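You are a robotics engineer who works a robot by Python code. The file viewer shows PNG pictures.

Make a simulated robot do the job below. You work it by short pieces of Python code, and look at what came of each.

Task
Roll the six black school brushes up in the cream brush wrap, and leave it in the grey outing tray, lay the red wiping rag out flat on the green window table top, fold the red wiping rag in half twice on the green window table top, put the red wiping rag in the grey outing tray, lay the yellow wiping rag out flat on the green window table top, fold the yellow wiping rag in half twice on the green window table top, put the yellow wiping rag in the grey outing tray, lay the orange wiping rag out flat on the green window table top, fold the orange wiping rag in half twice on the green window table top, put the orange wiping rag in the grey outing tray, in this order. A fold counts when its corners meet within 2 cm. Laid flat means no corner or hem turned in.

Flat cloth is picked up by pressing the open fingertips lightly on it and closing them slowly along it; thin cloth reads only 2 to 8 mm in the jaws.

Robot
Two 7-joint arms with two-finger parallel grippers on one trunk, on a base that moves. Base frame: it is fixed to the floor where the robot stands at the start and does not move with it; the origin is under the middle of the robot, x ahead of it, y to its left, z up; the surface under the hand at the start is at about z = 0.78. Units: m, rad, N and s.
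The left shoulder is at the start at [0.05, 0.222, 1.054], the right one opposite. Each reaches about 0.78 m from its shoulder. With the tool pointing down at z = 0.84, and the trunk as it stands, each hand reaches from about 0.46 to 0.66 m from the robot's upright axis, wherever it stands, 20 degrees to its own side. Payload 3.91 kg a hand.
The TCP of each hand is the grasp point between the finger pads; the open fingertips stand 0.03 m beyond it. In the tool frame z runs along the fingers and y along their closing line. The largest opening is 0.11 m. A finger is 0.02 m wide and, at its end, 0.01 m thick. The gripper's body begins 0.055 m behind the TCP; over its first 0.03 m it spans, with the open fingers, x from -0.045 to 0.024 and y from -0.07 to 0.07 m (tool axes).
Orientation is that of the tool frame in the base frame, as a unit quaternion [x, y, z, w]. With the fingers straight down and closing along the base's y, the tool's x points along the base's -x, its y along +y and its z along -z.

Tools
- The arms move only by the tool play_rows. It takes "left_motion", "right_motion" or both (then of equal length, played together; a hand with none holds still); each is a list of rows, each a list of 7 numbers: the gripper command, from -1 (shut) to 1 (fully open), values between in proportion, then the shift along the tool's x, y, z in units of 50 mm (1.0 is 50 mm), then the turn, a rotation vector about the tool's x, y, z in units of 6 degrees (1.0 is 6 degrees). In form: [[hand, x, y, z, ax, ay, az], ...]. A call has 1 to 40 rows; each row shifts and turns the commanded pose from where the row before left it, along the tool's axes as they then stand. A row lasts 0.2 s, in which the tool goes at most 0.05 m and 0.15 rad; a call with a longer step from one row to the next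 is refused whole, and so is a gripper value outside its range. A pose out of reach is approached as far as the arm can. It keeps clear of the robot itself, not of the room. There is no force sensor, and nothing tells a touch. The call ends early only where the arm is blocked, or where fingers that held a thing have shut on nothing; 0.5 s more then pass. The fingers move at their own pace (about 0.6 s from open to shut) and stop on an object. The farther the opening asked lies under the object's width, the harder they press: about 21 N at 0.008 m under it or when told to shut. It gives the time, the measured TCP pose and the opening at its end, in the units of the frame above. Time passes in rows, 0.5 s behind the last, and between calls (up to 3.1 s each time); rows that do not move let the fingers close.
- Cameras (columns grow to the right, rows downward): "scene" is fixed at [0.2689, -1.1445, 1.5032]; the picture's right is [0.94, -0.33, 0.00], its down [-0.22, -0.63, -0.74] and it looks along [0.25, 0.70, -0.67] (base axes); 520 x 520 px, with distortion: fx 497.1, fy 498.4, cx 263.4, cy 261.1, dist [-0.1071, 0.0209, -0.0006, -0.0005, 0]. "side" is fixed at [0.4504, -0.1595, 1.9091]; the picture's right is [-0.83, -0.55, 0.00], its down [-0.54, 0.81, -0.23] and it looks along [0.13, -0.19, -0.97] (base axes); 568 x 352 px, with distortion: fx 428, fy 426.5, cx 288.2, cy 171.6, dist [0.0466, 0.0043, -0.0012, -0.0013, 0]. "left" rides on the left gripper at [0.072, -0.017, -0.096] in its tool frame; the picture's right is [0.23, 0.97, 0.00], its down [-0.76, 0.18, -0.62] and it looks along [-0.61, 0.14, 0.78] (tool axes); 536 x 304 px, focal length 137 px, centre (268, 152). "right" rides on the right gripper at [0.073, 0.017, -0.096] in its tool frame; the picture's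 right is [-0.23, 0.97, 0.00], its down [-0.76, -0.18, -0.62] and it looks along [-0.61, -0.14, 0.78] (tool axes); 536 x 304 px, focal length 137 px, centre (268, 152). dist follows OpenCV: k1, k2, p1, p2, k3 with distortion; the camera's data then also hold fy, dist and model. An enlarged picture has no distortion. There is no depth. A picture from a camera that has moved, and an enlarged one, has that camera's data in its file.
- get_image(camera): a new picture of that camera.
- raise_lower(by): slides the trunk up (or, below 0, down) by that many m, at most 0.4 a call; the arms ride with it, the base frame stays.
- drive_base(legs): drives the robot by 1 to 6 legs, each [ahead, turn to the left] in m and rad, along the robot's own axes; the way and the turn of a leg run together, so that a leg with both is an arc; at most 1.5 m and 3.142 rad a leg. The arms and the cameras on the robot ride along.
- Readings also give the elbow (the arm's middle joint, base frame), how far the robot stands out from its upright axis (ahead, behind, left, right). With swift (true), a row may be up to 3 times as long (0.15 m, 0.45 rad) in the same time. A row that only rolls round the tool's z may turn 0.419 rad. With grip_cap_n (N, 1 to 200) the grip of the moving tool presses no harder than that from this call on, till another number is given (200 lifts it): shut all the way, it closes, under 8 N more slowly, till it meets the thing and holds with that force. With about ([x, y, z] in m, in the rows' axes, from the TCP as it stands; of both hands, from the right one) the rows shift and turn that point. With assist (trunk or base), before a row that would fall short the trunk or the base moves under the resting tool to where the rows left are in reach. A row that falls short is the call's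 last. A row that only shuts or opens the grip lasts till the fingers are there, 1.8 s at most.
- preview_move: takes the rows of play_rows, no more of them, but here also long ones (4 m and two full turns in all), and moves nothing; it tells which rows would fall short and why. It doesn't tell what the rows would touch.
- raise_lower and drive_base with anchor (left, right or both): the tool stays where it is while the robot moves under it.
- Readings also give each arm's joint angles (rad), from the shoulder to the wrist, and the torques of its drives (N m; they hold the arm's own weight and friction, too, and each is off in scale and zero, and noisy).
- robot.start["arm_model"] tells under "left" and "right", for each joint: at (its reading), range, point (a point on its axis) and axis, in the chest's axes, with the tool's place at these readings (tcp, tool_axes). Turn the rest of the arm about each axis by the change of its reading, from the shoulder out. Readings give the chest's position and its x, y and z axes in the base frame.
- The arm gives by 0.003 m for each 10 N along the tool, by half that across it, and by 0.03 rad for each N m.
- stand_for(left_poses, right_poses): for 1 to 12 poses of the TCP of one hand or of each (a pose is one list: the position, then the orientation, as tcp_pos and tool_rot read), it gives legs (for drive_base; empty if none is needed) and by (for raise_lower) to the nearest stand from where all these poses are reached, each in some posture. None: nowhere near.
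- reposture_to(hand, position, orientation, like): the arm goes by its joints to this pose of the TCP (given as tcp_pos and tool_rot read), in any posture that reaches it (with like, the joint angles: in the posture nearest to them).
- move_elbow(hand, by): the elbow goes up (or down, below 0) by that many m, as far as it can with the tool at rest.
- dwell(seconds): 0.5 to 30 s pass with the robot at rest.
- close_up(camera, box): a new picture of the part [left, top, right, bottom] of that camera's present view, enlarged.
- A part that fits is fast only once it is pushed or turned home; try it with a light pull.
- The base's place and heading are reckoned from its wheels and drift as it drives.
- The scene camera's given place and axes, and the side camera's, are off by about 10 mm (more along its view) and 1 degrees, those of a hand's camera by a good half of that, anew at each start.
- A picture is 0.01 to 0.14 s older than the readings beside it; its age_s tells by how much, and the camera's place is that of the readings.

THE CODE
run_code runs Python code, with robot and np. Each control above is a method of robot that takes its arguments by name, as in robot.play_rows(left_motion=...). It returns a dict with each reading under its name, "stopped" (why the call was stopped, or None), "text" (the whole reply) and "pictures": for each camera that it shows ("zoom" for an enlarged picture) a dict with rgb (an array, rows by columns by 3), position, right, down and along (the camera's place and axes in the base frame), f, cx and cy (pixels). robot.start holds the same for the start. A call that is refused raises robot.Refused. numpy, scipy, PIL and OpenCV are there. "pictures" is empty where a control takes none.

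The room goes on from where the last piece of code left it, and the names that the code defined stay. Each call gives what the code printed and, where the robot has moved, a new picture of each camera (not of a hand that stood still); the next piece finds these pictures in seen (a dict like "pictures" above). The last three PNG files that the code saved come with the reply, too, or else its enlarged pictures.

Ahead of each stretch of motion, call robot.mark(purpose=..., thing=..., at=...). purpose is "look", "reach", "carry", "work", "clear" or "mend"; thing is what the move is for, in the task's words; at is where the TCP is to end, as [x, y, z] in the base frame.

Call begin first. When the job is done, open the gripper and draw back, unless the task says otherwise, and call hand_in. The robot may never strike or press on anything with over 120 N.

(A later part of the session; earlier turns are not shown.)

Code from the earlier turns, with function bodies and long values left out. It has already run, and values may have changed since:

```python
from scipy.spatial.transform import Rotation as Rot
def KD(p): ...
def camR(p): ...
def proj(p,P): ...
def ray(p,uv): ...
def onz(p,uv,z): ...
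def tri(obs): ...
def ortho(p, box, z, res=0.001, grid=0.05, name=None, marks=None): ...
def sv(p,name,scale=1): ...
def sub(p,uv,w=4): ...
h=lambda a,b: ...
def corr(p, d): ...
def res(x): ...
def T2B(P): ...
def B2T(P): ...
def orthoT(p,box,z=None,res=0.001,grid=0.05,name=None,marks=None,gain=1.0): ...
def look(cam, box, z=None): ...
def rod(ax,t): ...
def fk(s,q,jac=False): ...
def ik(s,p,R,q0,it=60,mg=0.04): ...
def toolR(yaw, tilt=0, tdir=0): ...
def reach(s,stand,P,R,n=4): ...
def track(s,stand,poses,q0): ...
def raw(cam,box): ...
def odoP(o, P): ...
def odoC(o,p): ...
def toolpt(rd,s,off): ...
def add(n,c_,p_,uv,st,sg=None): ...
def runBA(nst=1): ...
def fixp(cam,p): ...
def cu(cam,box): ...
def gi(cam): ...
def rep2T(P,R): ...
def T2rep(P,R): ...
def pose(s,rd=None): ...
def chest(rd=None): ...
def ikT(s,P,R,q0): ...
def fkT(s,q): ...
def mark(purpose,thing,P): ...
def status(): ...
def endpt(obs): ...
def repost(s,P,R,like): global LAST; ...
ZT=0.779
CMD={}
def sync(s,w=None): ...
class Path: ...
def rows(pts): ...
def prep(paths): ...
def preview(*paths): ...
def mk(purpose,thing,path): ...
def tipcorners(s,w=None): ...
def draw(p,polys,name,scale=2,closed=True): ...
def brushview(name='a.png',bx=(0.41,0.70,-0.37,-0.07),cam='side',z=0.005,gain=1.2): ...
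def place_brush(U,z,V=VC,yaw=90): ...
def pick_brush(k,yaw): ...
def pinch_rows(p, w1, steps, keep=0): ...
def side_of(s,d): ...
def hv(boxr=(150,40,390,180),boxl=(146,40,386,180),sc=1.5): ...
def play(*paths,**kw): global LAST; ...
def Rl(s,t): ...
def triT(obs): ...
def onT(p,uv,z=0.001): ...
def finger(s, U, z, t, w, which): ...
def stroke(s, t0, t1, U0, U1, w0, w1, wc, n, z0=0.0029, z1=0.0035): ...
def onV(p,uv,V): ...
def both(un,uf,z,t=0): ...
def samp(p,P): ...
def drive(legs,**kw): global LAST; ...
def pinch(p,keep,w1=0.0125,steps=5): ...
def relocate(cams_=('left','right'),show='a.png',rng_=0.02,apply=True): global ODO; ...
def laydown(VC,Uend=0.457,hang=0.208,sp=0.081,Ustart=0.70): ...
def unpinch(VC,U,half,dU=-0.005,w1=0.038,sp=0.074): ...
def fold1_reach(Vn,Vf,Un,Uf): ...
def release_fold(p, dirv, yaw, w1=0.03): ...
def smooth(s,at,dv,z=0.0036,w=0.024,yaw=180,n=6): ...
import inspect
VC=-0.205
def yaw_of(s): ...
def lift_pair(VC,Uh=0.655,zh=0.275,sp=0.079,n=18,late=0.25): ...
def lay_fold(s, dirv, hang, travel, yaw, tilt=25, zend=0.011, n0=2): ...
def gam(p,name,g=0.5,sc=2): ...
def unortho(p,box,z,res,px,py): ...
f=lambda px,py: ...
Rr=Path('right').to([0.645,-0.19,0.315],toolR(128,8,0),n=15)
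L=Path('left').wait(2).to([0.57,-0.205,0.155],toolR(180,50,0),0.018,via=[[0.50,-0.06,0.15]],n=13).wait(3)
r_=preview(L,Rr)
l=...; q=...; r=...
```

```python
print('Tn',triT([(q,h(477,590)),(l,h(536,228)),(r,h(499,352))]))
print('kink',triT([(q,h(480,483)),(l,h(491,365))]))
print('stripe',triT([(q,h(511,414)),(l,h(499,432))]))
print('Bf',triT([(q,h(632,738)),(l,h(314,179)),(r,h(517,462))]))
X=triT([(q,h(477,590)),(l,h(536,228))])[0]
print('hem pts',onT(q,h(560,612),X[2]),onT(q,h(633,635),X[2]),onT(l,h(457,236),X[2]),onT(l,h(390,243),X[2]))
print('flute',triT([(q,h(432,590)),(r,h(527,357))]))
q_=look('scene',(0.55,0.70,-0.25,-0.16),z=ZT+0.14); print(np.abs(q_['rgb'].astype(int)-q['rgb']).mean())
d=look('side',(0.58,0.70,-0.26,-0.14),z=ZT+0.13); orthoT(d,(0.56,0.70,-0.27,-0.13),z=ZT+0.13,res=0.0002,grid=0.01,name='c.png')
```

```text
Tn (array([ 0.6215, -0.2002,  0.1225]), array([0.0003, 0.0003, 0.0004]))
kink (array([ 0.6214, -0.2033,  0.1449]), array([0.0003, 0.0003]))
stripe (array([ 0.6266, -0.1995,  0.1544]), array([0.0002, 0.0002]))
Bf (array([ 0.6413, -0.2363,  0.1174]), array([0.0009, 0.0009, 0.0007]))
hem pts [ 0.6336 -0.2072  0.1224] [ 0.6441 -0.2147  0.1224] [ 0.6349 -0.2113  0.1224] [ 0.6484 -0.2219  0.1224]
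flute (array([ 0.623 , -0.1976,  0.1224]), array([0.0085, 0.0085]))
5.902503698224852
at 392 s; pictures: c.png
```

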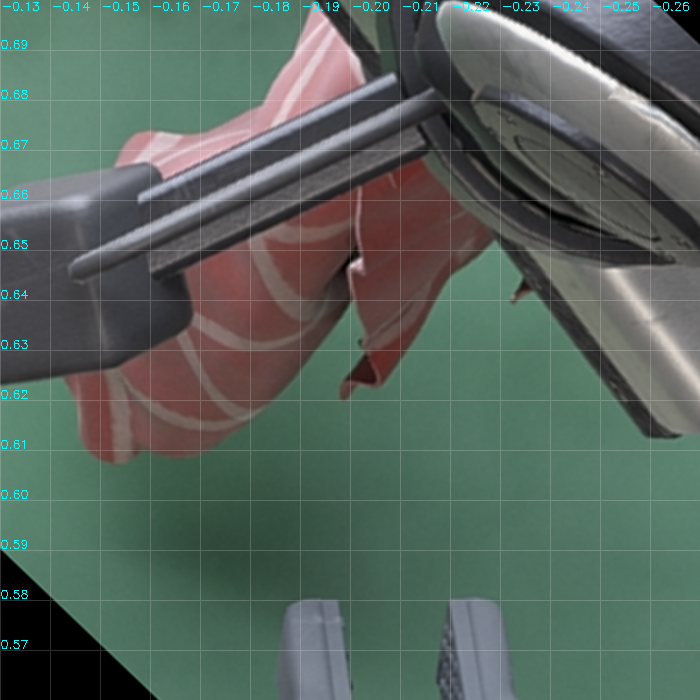

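```python
Rg=toolR(146,60,-34); e=np.array([np.cos(np.radians(-34)),np.sin(np.radians(-34)),0])
G=np.array([0.6215,-0.2002,0.127])+0.025*e+0.002*np.array([e[1],-e[0],0])-[0.001,0.0005,0]
L=Path('left').to(G-0.042*e+[0,0,0.008],Rg,0.015,n=7).to(G,n=5).wait(1).grip(0).wait(1)
r_=preview(L)
if 'every row' in r_['text']:
    mk('mend','red wiping rag',L); play(L)
    q=look('scene',(0.57,0.72,-0.25,-0.16),z=ZT+0.14); gam(q,'a.png',0.7)
    l=look('left',(0.60,0.68,-0.26,-0.16),z=ZT+0.125); gam(l,'b.png',0.6)
    r=look('right',(0.56,0.70,-0.27,-0.13),z=ZT+0.14); gam(r,'c.png',0.6)
```

```text
15 rows: every row is in reach
left tip [ 0.6418 -0.216   0.128 ] err mm [1.7 0.4 1. ] rot err [-0.2  0.1  0.3] w 0.0019 q [ 1.96  0.51 -2.1   2.16  0.43 -0.82  1.73] tq [10.46, 0.09, 5.26, -0.9]
at 396 s; pictures: scene, left, side, a.png, b.png, c.png
```

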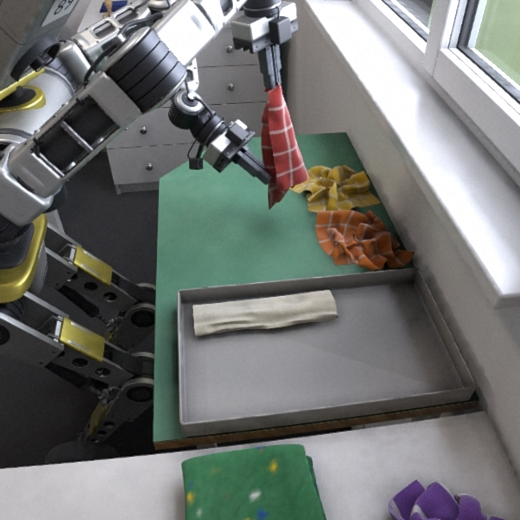

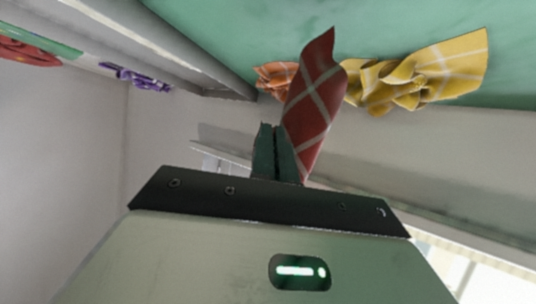

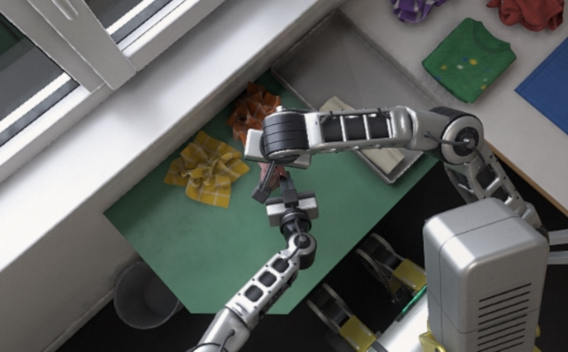

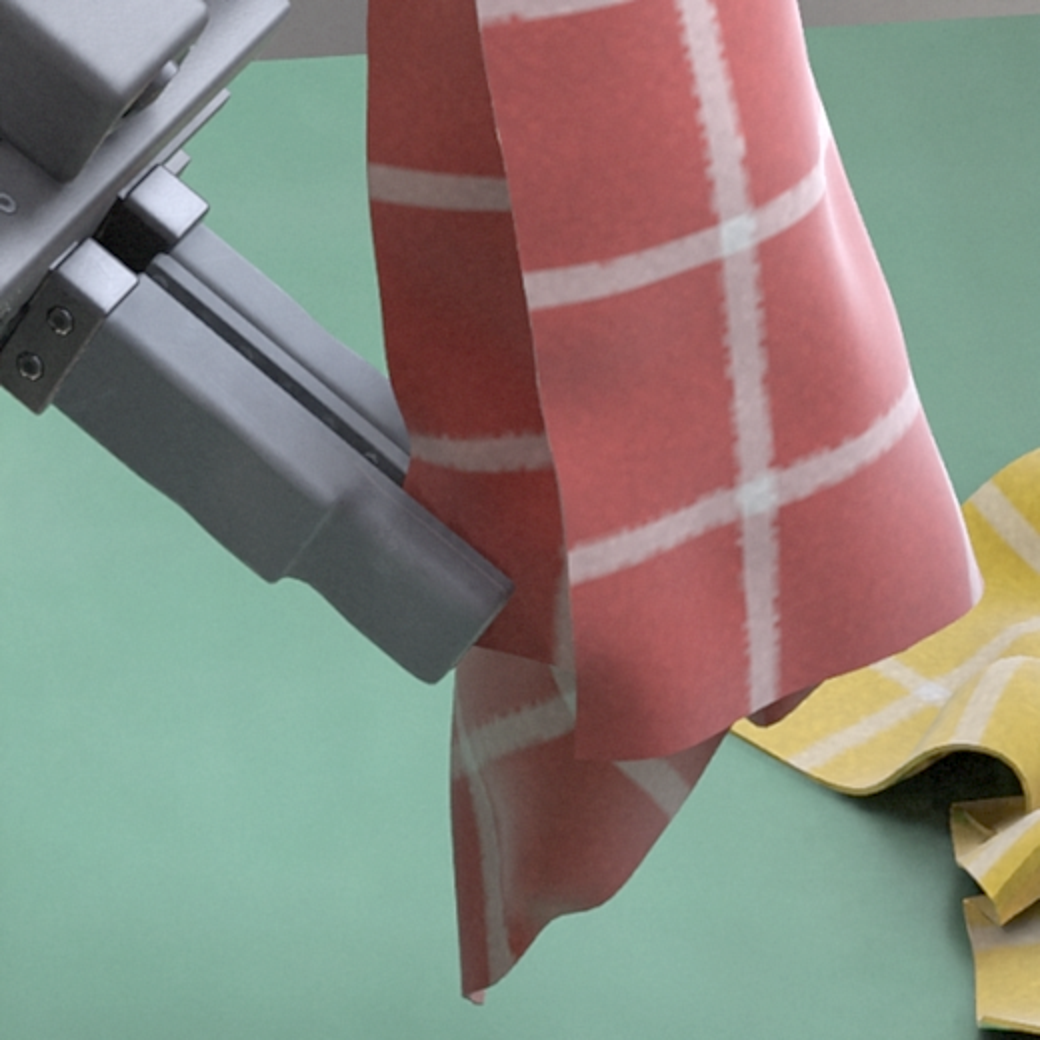

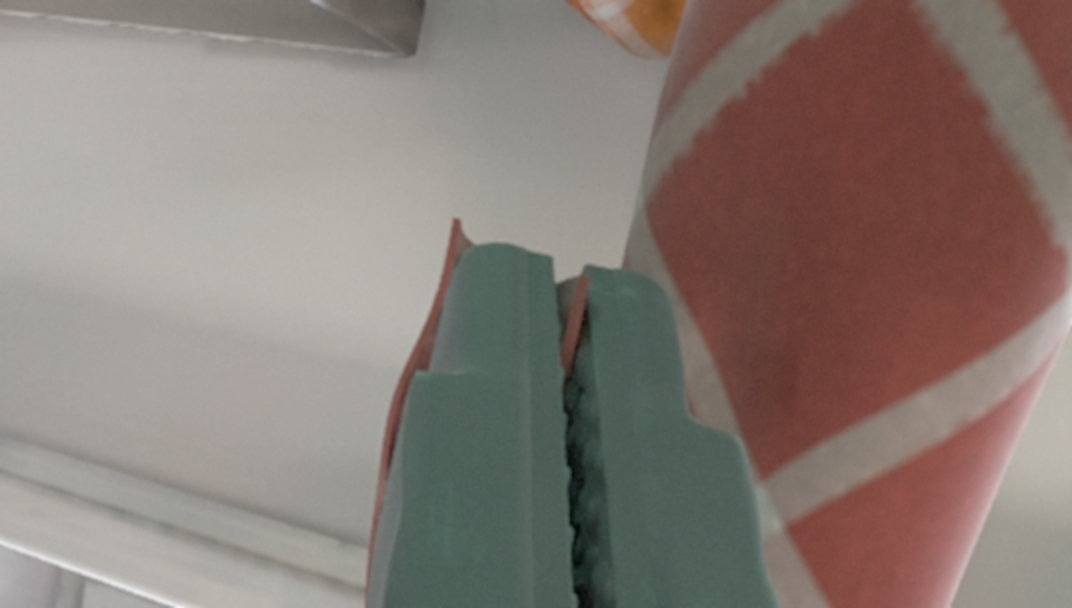

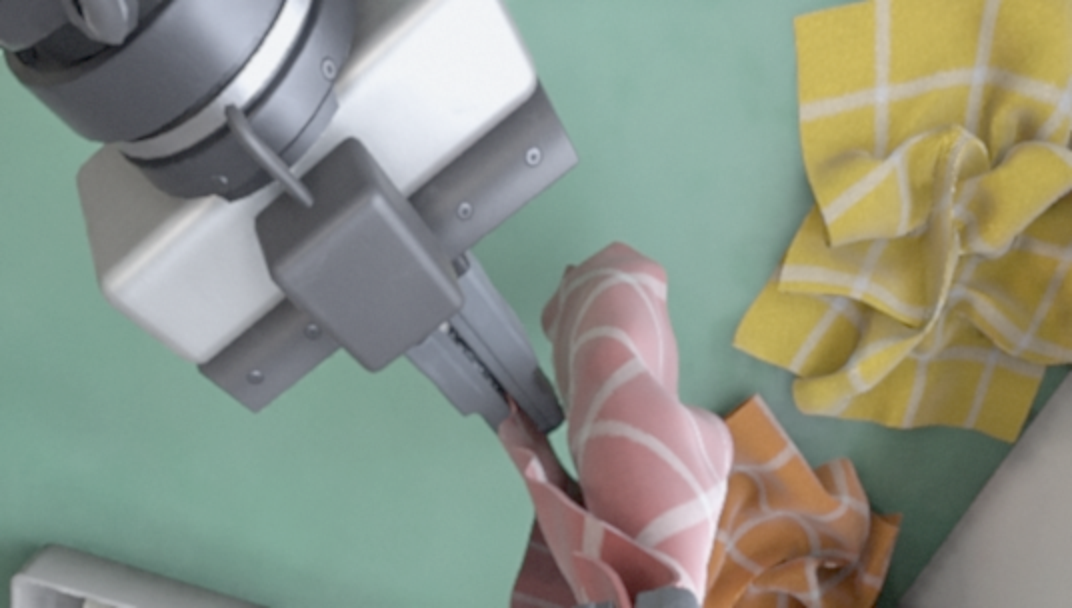

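```python
from scipy.spatial.transform import Slerp
sm=lambda t:(lambda u:u*u*(3-2*u))(np.clip(t,0,1))
def slerp(A,B,f): return Slerp([0,1],Rot.from_matrix([A,B]))(f).as_matrix()
(a0,Ra,_),(b0,Rb,_)=CMD['left'],CMD['right']; b1=np.array([0.655,-0.284,0.275]); a1=np.array([0.645,-0.112,0.29])
d0,d1=a0-b0,a1-b1; n=20; L,Rr=Path('left'),Path('right')
for k in range(1,n+1):
    t=k/n; fb=sm(t*1.35); fa=sm(t); b=b0+(b1-b0)*fb
    d=d0*(1-fa)+d1*fa+np.array([-0.035,0,0])*np.sin(np.pi*min(1,fa*1.0)); d=d/np.linalg.norm(d)*(np.linalg.norm(d0)*(1-sm(t*2))+np.linalg.norm(d1)*sm(t*2))
    Rr.add(b,slerp(Rb,toolR(180),fb),0); L.add(b+d,slerp(Ra,toolR(90),fa),0)
    if k%3==0: print((b+d).round(3),b.round(3))
r_=preview(L,Rr)
if 'every row' in r_['text']:
    mk('mend','red wiping rag',L); play(L,Rr)
    q=look('scene',(0.5,0.8,-0.33,-0.08),z=ZT+0.17); sv(q,'a.png',2)
```

```text
[ 0.634 -0.215  0.126] [ 0.646 -0.2    0.311]
[ 0.615 -0.204  0.126] [ 0.649 -0.224  0.301]
[ 0.594 -0.171  0.147] [ 0.652 -0.252  0.289]
[ 0.599 -0.132  0.2  ] [ 0.654 -0.275  0.279]
[ 0.624 -0.115  0.255] [ 0.655 -0.284  0.275]
[ 0.642 -0.112  0.285] [ 0.655 -0.284  0.275]
20 rows: every row is in reach
left tip [ 0.6463 -0.1119  0.2907] err mm [1.3 0.1 0.7] rot err [-0.1 -0.2  0.1] w 0.0019 q [ 2.28  0.24 -1.98  1.09  2.27 -1.71 -0.81] tq [12.35, 1.58, 3.85, -2.4]
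right tip [ 0.655  -0.284   0.2749] err mm [ 0.   0.  -0.1] rot err [0.1 0.2 0. ] w 0.0031 q [ 2.08  0.26 -1.66  1.07  1.99 -1.84  0.86] tq [14.18, 0.67, 5.01, -1.33]
at 400 s; pictures: scene, right, left, side, a.png
```

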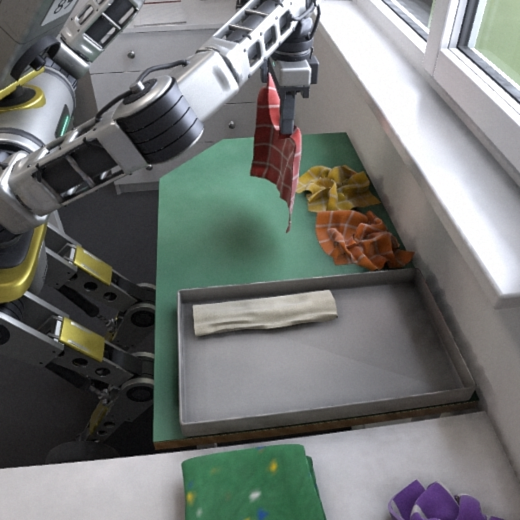

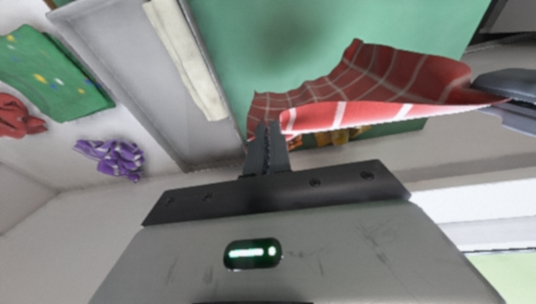

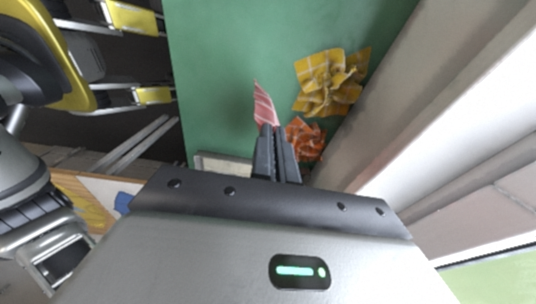

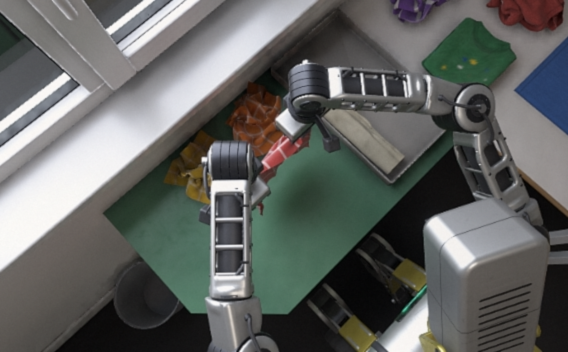

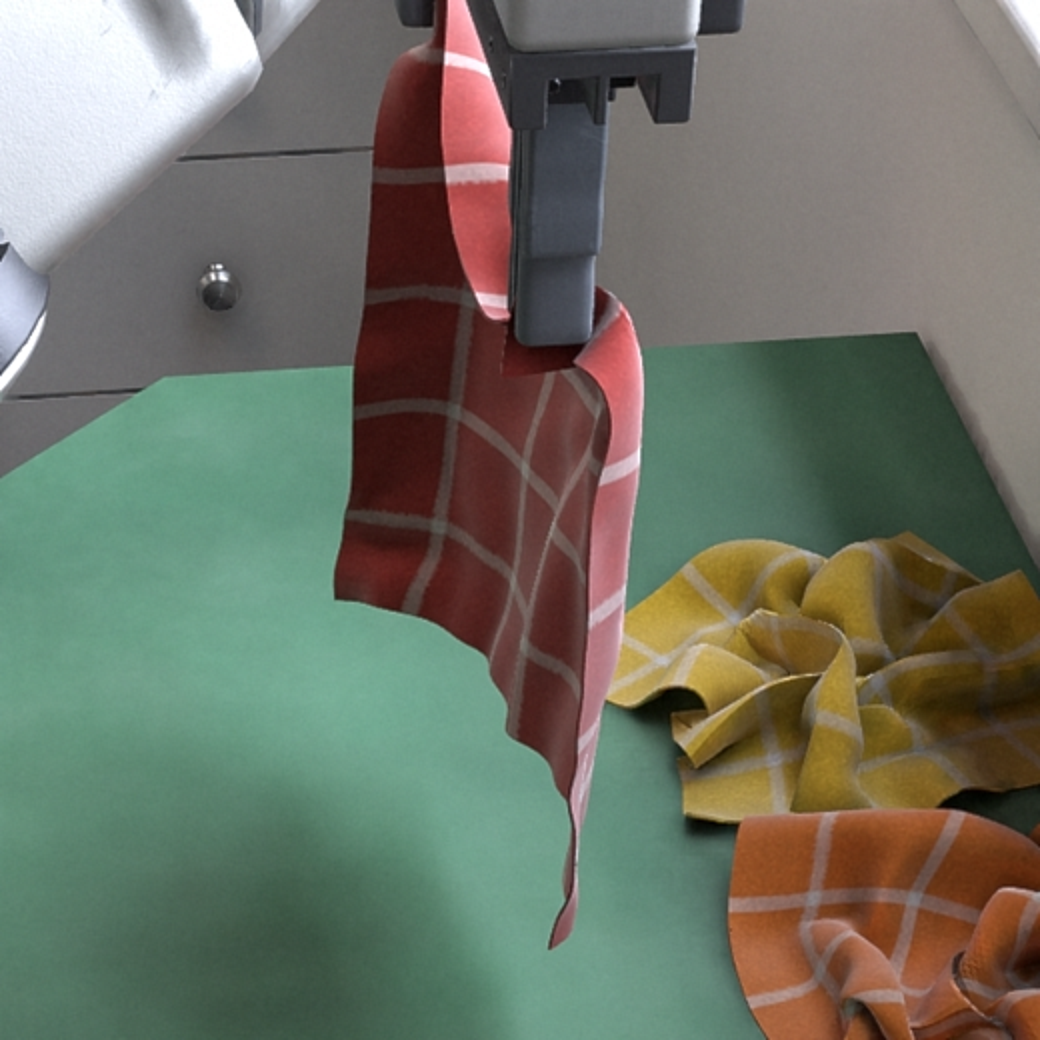

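```python
_,Rr=laydown(VC,Uend=0.462)
V_=-0.112
def Rl2(t_u,t_v,yaw=90):
    # left hand, fingers leaned t_u toward +U and t_v toward +V
    return Rot.from_rotvec([np.radians(t_v),0,0]).as_matrix()@toolR(yaw,t_u,0)
print(Rl2(20,10)[:,2])
L=Path('left').to([0.684,V_,0.226],Rl2(10,12,82),via=[[0.705,V_,0.28]],n=6,ease=False)
L.to([0.464,V_,0.024],Rl2(22,6,82),via=[[0.612,V_,0.165],[0.522,V_,0.04]],n=17,ease=False).to([0.464,V_-0.004,0.009],n=3,ease=False)
r_=preview(L,Rr)
if 'every row' in r_['text']:
    mk('mend','red wiping rag',Rr); play(L,Rr)
    q=look('scene',(0.42,0.74,-0.35,-0.06)); sv(q,'a.png',2)
    r=look('side',(0.42,0.74,-0.35,-0.06)); orthoT(r,(0.40,0.76,-0.38,-0.03),res=0.0004,grid=0.02,name='b.png')
```

```text
[ 0.342   0.1632 -0.9254]
26 rows: every row is in reach
left tip [ 0.4658 -0.1162  0.0097] err mm [ 1.8 -0.2  0.7] rot err [-0.3 -0.   0.4] w 0.0019 q [ 2.19  0.12 -2.31  2.42  1.24 -1.    0.56] tq [7.75, 1.48, 2.52, -0.93]
right tip [ 0.4622 -0.2794  0.0088] err mm [ 0.2 -0.4  0.8] rot err [ 0.  -0.1  0. ] w 0.0031 q [ 1.77  0.51 -1.92  2.21  1.56 -1.26  1.68] tq [10.91, 0.56, 5.22, 0.58]
at 406 s; pictures: scene, right, left, side, a.png, b.png
```

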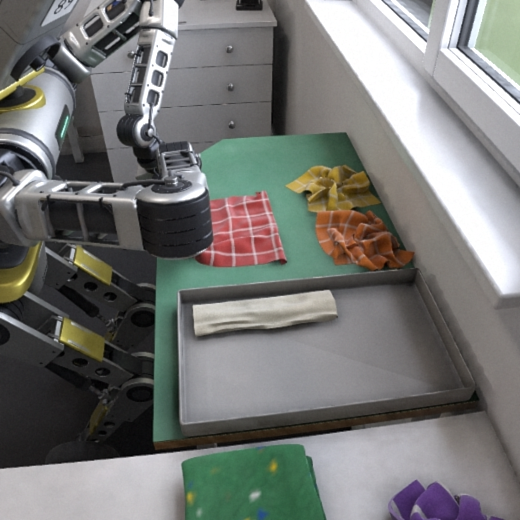

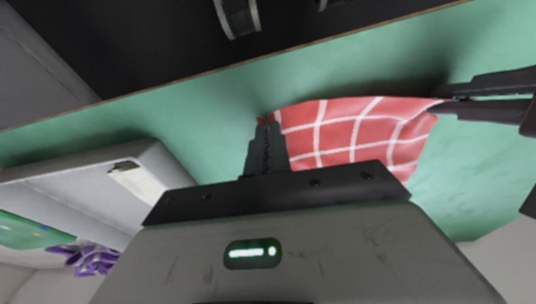

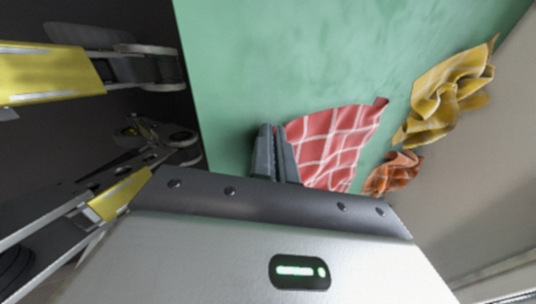

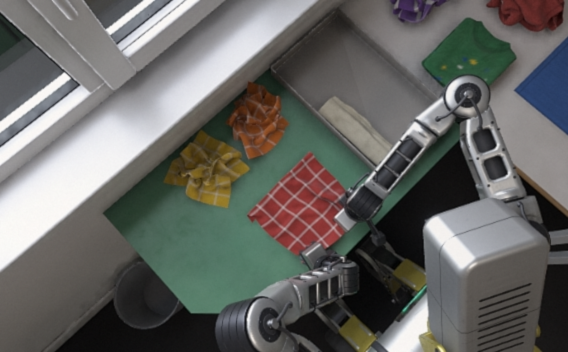

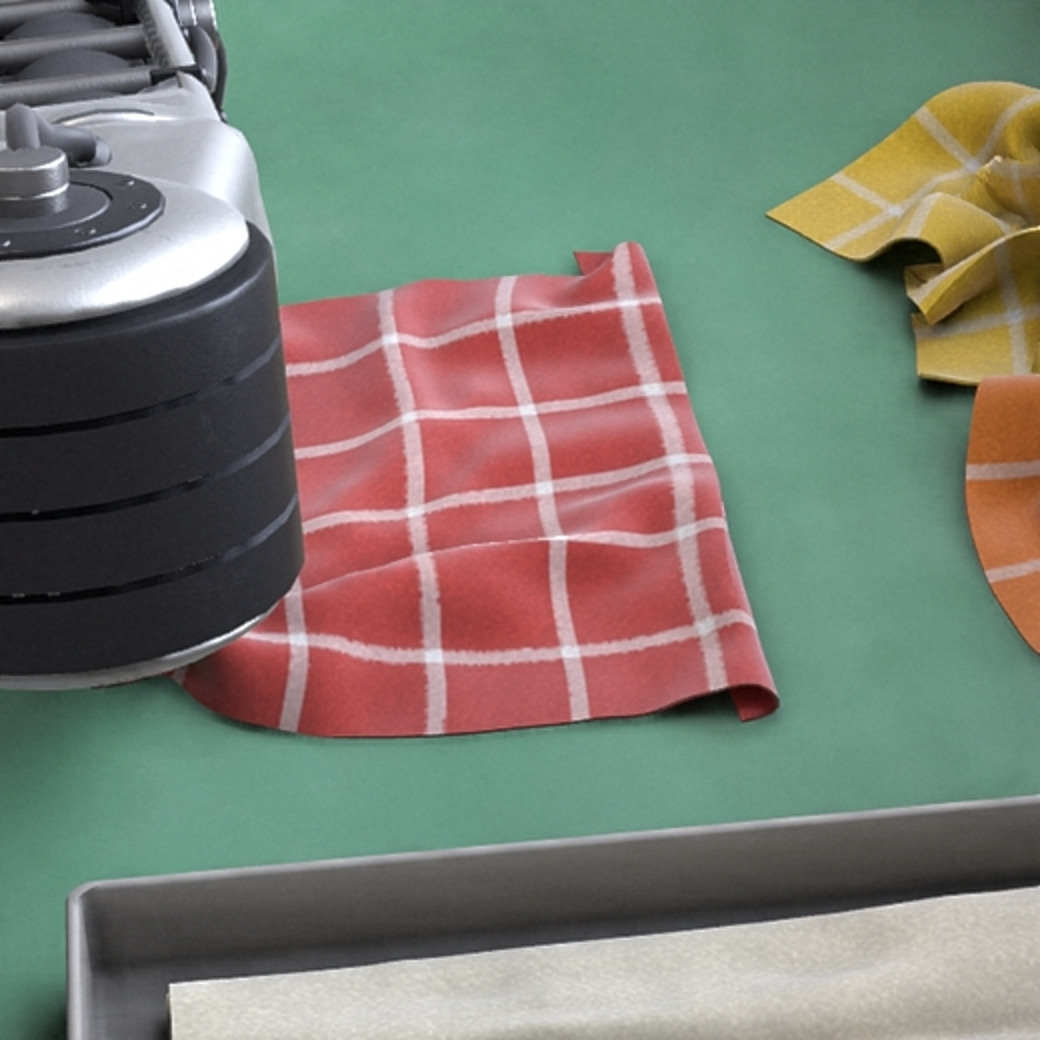

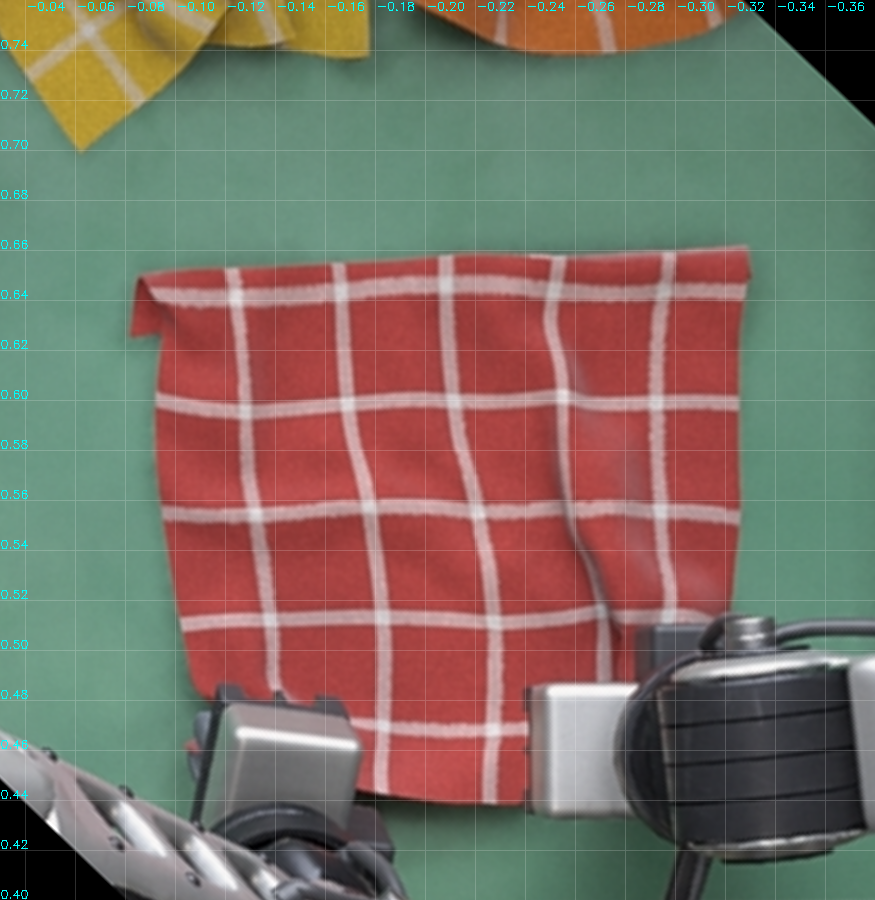

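```python
Rr=Path('right').to([0.685,VC-0.081,0.262],toolR(180),via=[[0.50,VC-0.079,0.16],[0.62,VC-0.081,0.27]],n=16).wait(2)
L=Path('left').to([0.682,-0.111,0.277],Rl2(8,12,82),via=[[0.50,-0.112,0.17],[0.62,-0.111,0.285]],n=16).wait(2)
r_=preview(L,Rr)
if 'every row' in r_['text']:
    mk('mend','red wiping rag',Rr); play(L,Rr)
    q=look('scene',(0.6,0.78,-0.33,-0.08),z=ZT+0.08); sv(q,'a.png',2)
    r=look('right',(0.60,0.74,-0.34,-0.07),z=ZT+0.05); gam(r,'b.png',0.6)
```

```text
18 rows: every row is in reach
left tip [ 0.683  -0.1101  0.2776] err mm [1.  0.9 0.6] rot err [ 0.2 -0.2 -0.1] w 0.0019 q [ 2.28  0.1  -2.07  1.02  2.11 -1.68 -0.99] tq [12.68, 2.72, 3.04, -3.4]
right tip [ 0.6853 -0.2862  0.2618] err mm [ 0.3 -0.2 -0.2] rot err [ 0.  -0.1  0. ] w 0.0031 q [ 2.03  0.19 -1.67  0.91  1.94 -1.84  0.76] tq [15.41, 1.72, 4.5, -1.03]
at 411 s; pictures: scene, right, left, side, a.png, b.png
```

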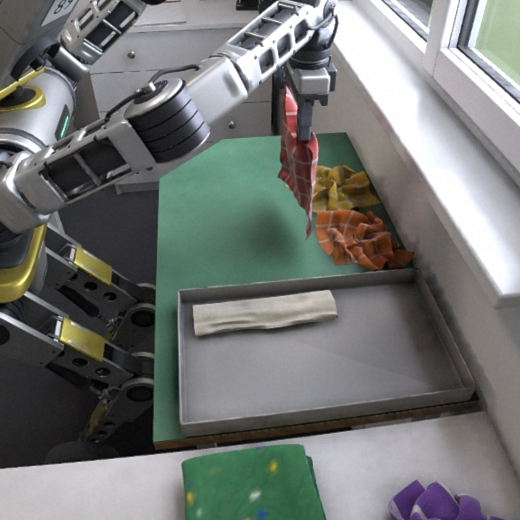

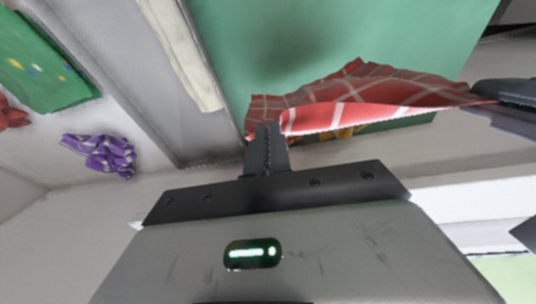

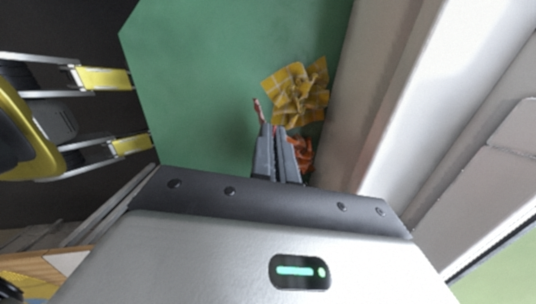

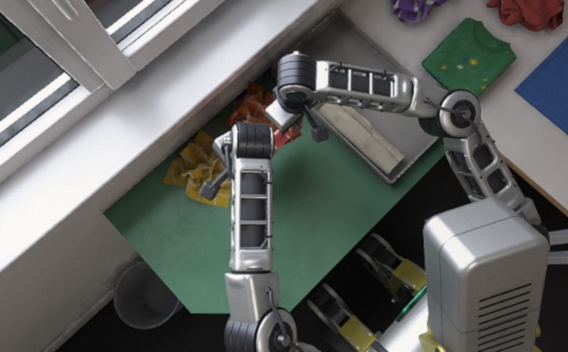

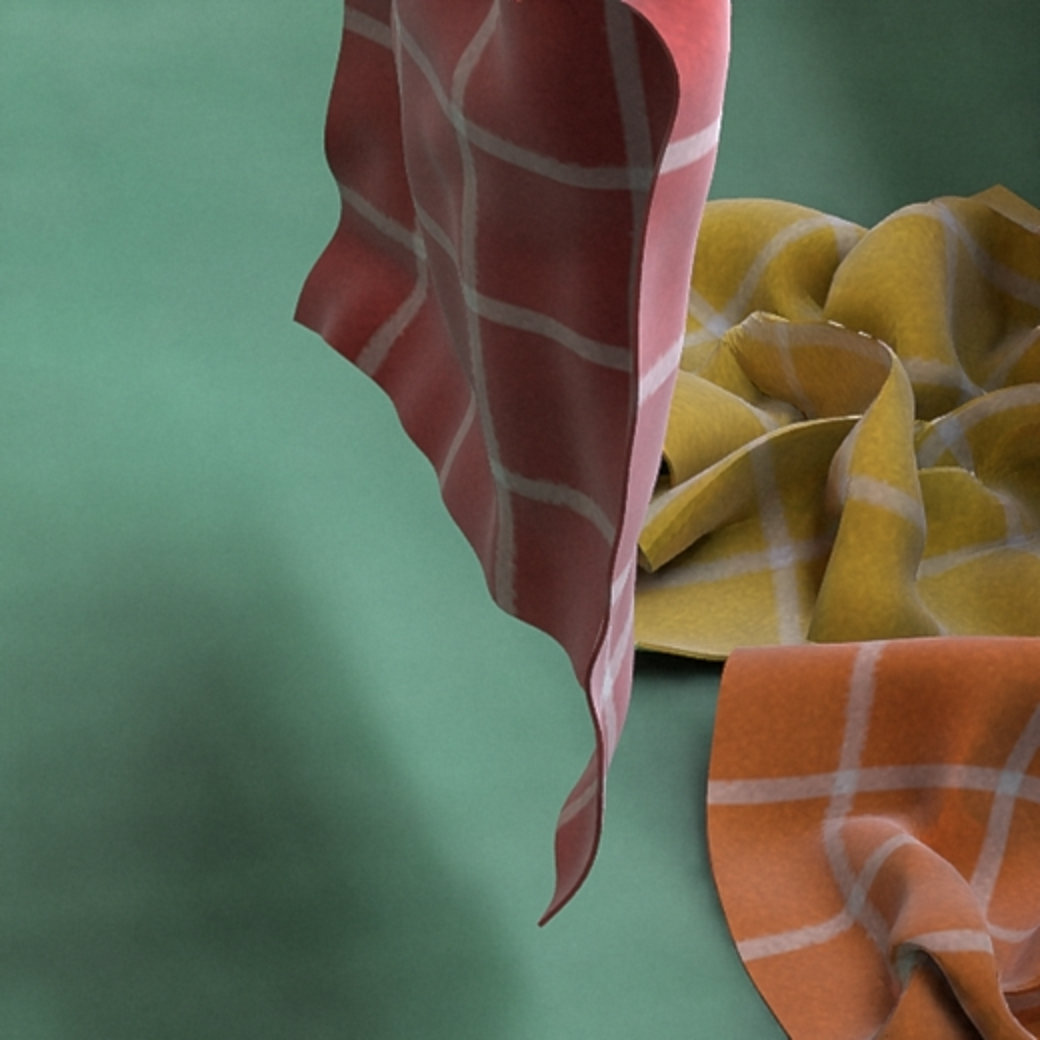

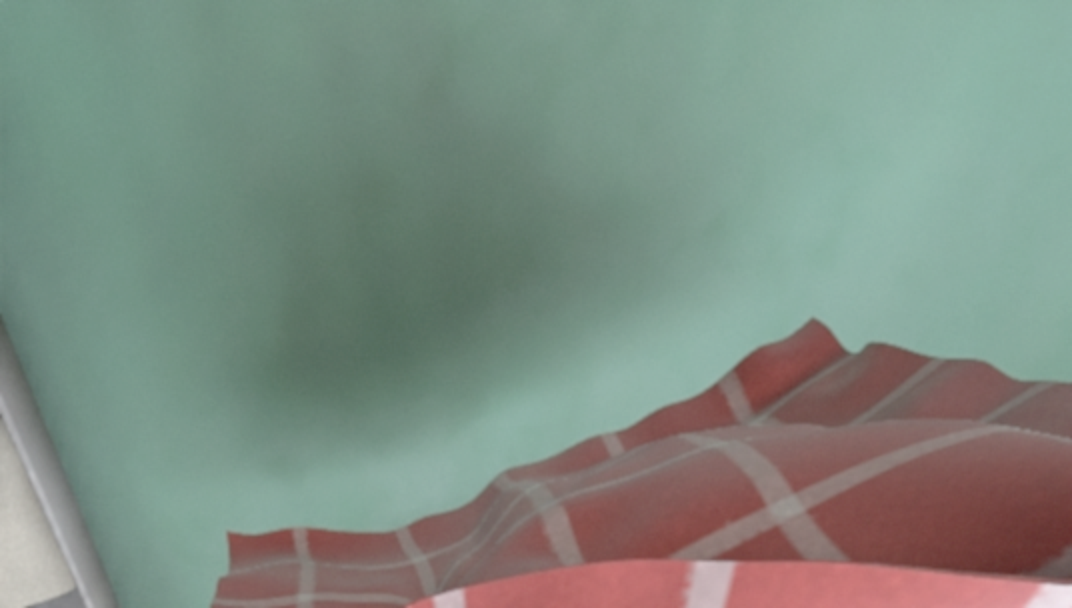

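```python
print('R',triT([(q,h(541,925)),(r,h(228,532))]))
print('L',triT([(q,h(293,320)),(r,h(813,318))]))
print('s1',triT([(q,h(366,370)),(r,h(727,376))]))
print('s2',triT([(q,h(441,485)),(r,h(608,433))]))
print('s3',triT([(q,h(507,612)),(r,h(505,477))]))
L_,R_=laydown(VC,Uend=0.462)
print([tuple(p[0][[0,2]].round(3)) for p in R_.pts[:14]])
```

```text
R (array([ 0.6906, -0.331 ,  0.0675]), array([0.0093, 0.0093]))
L (array([ 0.6726, -0.0969,  0.0512]), array([0.006, 0.006]))
s1 (array([ 0.6838, -0.1297,  0.0591]), array([0.0054, 0.0054]))
s2 (array([ 0.6939, -0.1736,  0.0581]), array([0.0056, 0.0056]))
s3 (array([ 0.7022, -0.214 ,  0.0533]), array([0.006, 0.006]))
[(np.float64(0.685), np.float64(0.262)), (np.float64(0.694), np.float64(0.257)), (np.float64(0.699), np.float64(0.248)), (np.float64(0.699), np.float64(0.238)), (np.float64(0.697), np.float64(0.228)), (np.float64(0.693), np.float64(0.219)), (np.float64(0.688), np.float64(0.21)), (np.float64(0.675), np.float64(0.199)), (np.float64(0.661), np.float64(0.188)), (np.float64(0.649), np.float64(0.176)), (np.float64(0.636), np.float64(0.164)), (np.float64(0.623), np.float64(0.152)), (np.float64(0.611), np.float64(0.139)), (np.float64(0.599), np.float64(0.127))]
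at 411 s; pictures: none, as the robot has not moved
```

```python
def chain(rowsUZ,curl=20,mu=0.4,sw=0.0,Lh=0.21,N=10,lb=0.022):
    # 2D strip; rowsUZ: commanded tip (U,z) every 0.2 s. vectorised over cases (curl,mu,sw arrays)
    curl,mu,sw=[np.atleast_1d(np.array(a,float)) for a in np.broadcast_arrays(curl,mu,sw)]; M=len(curl)
    l=Lh/N; dt=2e-4; g=9.81; m=l; EI=g*lb**3; ks=2e5*m*1.0
    rows=np.array(rowsUZ,float); T=0.2*(len(rows)-1)+0.7
    s=np.arange(N+1)*l; x=np.zeros((M,N+1,2)); x[...,0]=rows[0,0]+sw[:,None]*(s/Lh)**1.4; x[...,1]=rows[0,1]-s
    x[:,-1,0]-=l*np.sin(np.radians(curl)); v=np.zeros_like(x); rest=np.zeros((M,N-1)); rest[:,-1]=-np.radians(curl)*1.35
    f1=rows[0].copy(); f2=rows[0].copy()
    for it in range(int(T/dt)):
        t=it*dt; tt=np.clip(t/0.2,0,len(rows)-1.000001); i=int(tt); cmd=rows[i]+(rows[i+1]-rows[i])*(tt-i)
        f1+=(cmd-f1)*dt/0.07; f2+=(f1-f2)*dt/0.07
        d=x[:,1:]-x[:,:-1]; n=np.linalg.norm(d,axis=-1,keepdims=True); e=d/n; dv=v[:,1:]-v[:,:-1]
        F=np.zeros_like(x); F[...,1]=-m*g; fs=(ks*(n-l)+2*(dv*e).sum(-1,keepdims=True))*e; F[:,:-1]+=fs; F[:,1:]-=fs
        p=np.stack([-e[...,1],e[...,0]],-1); om=(dv*p).sum(-1)/l
        th=np.arctan2(e[:,:-1,0]*e[:,1:,1]-e[:,:-1,1]*e[:,1:,0],(e[:,:-1]*e[:,1:]).sum(-1))
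        tq=(EI/l*((th-rest)+0.02*(om[:,1:]-om[:,:-1])))[...,None]/l
        F[:,2:]-=tq*p[:,1:]; F[:,1:-1]+=tq*(p[:,1:]+p[:,:-1]); F[:,:-2]-=tq*p[:,:-1]
        F-=m*v*(0.6+4*np.linalg.norm(v,axis=-1,keepdims=True))
        v+=F/m*dt
        pen=(x[...,1]+v[...,1]*dt<0); dvn=np.where(pen,-x[...,1]/dt-v[...,1],0); v[...,1]+=dvn
        v[...,0]-=np.sign(v[...,0])*np.minimum(np.abs(v[...,0]),mu[:,None]*np.maximum(dvn,0))
        x+=v*dt; v[:,0]=(f2-x[:,0])/dt*0; x[:,0]=f2
    return x
C,MU,SW=[a.ravel() for a in np.meshgrid([0,15,25,35],[0.25,0.4,0.7],[-0.015,0,0.015],indexing='ij')]
def score(rows):
    x=chain(rows,C,MU,SW); ok=(x[:,-1,0]-x[:,-2,0]>0.012); ext=x[:,:,0].max(1)-x[:,0,0]
    return ok.reshape(4,3,3).sum((1,2)),ext.reshape(4,9).min(1).round(3)
import time; t0=time.time()
old=[(0.655,0.275)]+[tuple(p[0][[0,2]]) for p in R_.pts[1:]]
print('old',score(old),time.time()-t0)
```

```text
old (array([6, 3, 1, 0]), array([0.162, 0.184, 0.185, 0.185])) 3.5321028232574463
at 411 s; pictures: none, as the robot has not moved
```

```python
def tail(P,Uend=0.455,n=7):
    P=np.array(P); E=np.array([Uend,0.022]); Cc=np.array([Uend+0.25*(P[0]-Uend),0.022+0.55*(P[1]-0.022)])
    return [tuple((1-t)**2*P+2*t*(1-t)*Cc+t*t*E) for t in np.linspace(0,1,n+1)[1:]]
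c={}
c['A']=[(0.685,0.262),(0.705,0.245),(0.725,0.228),(0.68,0.218),(0.635,0.20),(0.595,0.172)]
c['B']=[(0.685,0.262),(0.70,0.245),(0.715,0.232),(0.715,0.225),(0.667,0.212),(0.622,0.192),(0.585,0.165)]
c['C']=[(0.685,0.262),(0.70,0.245),(0.73,0.23),(0.735,0.228),(0.688,0.212),(0.645,0.188),(0.605,0.16)]
c['D']=[(0.685,0.262),(0.695,0.24),(0.73,0.228),(0.73,0.226),(0.64,0.195),(0.585,0.16)]
c['E']=[(0.685,0.262),(0.695,0.24),(0.725,0.228),(0.65,0.205),(0.59,0.165)]
c['F']=[(0.685,0.262),(0.70,0.245),(0.715,0.23),(0.72,0.222),(0.72,0.22),(0.72,0.22),(0.675,0.20),(0.635,0.172)]
c['G']=[(0.685,0.262),(0.68,0.24),(0.725,0.228),(0.73,0.222),(0.688,0.198),(0.65,0.168),(0.61,0.14)]
for k,v in c.items(): print(k,score(v+tail(v[-1])))
```

```text
A (array([9, 9, 9, 9]), array([0.19 , 0.192, 0.193, 0.196]))
B (array([9, 9, 9, 9]), array([0.197, 0.199, 0.2  , 0.198]))
C (array([9, 9, 9, 9]), array([0.205, 0.205, 0.205, 0.205]))
D (array([9, 9, 9, 9]), array([0.174, 0.175, 0.176, 0.177]))
E (array([9, 9, 9, 9]), array([0.175, 0.176, 0.177, 0.178]))
F (array([9, 9, 9, 8]), array([0.205, 0.205, 0.205, 0.183]))
G (array([9, 9, 9, 9]), array([0.205, 0.205, 0.205, 0.204]))
at 411 s; pictures: none, as the robot has not moved
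```

```python
src=inspect.getsource(chain).replace("x+=v*dt;","x+=v*dt; MX[0]=np.maximum(MX[0],x[:,-1,0]);").replace("def chain(","def chain2(")
exec(src)
def score2(rows):
    global MX; MX=[0]
    x=chain2(rows,C,MU,SW); ok=(x[:,-1,0]-x[:,-2,0]>0.012); ext=x[:,:,0].max(1)-x[:,0,0]
    return ok.reshape(4,3,3).sum((1,2)),ext.min().round(3),'hem maxU',MX[0].max().round(3),np.median(MX[0]).round(3)
c={}
c['G2']=[(0.685,0.262),(0.672,0.24),(0.70,0.228),(0.705,0.222),(0.663,0.198),(0.625,0.168),(0.587,0.14)]
c['C2']=[(0.685,0.262),(0.685,0.245),(0.705,0.23),(0.71,0.226),(0.665,0.208),(0.623,0.184),(0.585,0.155)]
c['H']=[(0.685,0.262),(0.69,0.245),(0.70,0.23),(0.705,0.222),(0.66,0.203),(0.618,0.177),(0.58,0.148)]
for k,v in c.items(): print(k,score2(v+tail(v[-1],0.448)))
```

```text
G2 (array([9, 9, 9, 9]), np.float64(0.205), 'hem maxU', np.float64(0.733), np.float64(0.724))
C2 (array([9, 9, 9, 9]), np.float64(0.204), 'hem maxU', np.float64(0.734), np.float64(0.724))
H (array([9, 9, 9, 9]), np.float64(0.205), 'hem maxU', np.float64(0.722), np.float64(0.711))
at 411 s; pictures: none, as the robot has not moved
```

```python
def lay_track(U0,z0,Uend=0.455,hang=0.21):
    dz=hang-0.21
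    v=[(U0,z0),((U0+0.695)/2,(z0+0.228+dz)/2),(0.70,0.23+dz),(0.705,0.222+dz),(0.661,0.203+dz),(0.62,0.177+dz),(0.582,0.148+dz)]
    return (v+tail(v[-1],Uend,8))[1:]
tr=lay_track(0.685,0.262)
L,Rr=Path('left'),Path('right'); n=len(tr)
for k,(u,z) in enumerate(tr):
    f=(k+1)/n; fr=np.clip((k-5)/(n-6),0,1)
    Rr.add([u,VC-0.081,z],toolR(180),0); L.add([u+0.002,-0.111,z+0.015*(1-fr)+0.002*fr],Rl2(8+8*fr,12-6*fr,82),0)
Rr.to([0.455,VC-0.074,0.008],n=3,ease=False); L.to([0.457,-0.115,0.009],n=3,ease=False)
r_=preview(L,Rr)
if 'every row' in r_['text']:
    mk('mend','red wiping rag',Rr); play(L,Rr)
    q=look('scene',(0.42,0.74,-0.35,-0.06)); sv(q,'a.png',2)
    r=look('side',(0.42,0.74,-0.35,-0.06)); orthoT(r,(0.40,0.76,-0.38,-0.03),res=0.0004,grid=0.02,name='b.png')
```

```text
17 rows: every row is in reach
left tip [ 0.4577 -0.1153  0.0102] err mm [ 0.7 -0.3  1.2] rot err [ 0.  -0.   0.2] w 0.0019 q [ 2.21  0.15 -2.3   2.38  1.4  -0.94  0.4 ] tq [7.86, 1.86, 2.6, -1.14]
right tip [ 0.4556 -0.279   0.0082] err mm [ 0.6 -0.   0.2] rot err [ 0.  -0.2  0. ] w 0.0031 q [ 1.76  0.51 -1.92  2.23  1.55 -1.27  1.7 ] tq [10.11, 0.31, 5.08, 0.46]
at 417 s; pictures: scene, right, left, side, a.png, b.png
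```

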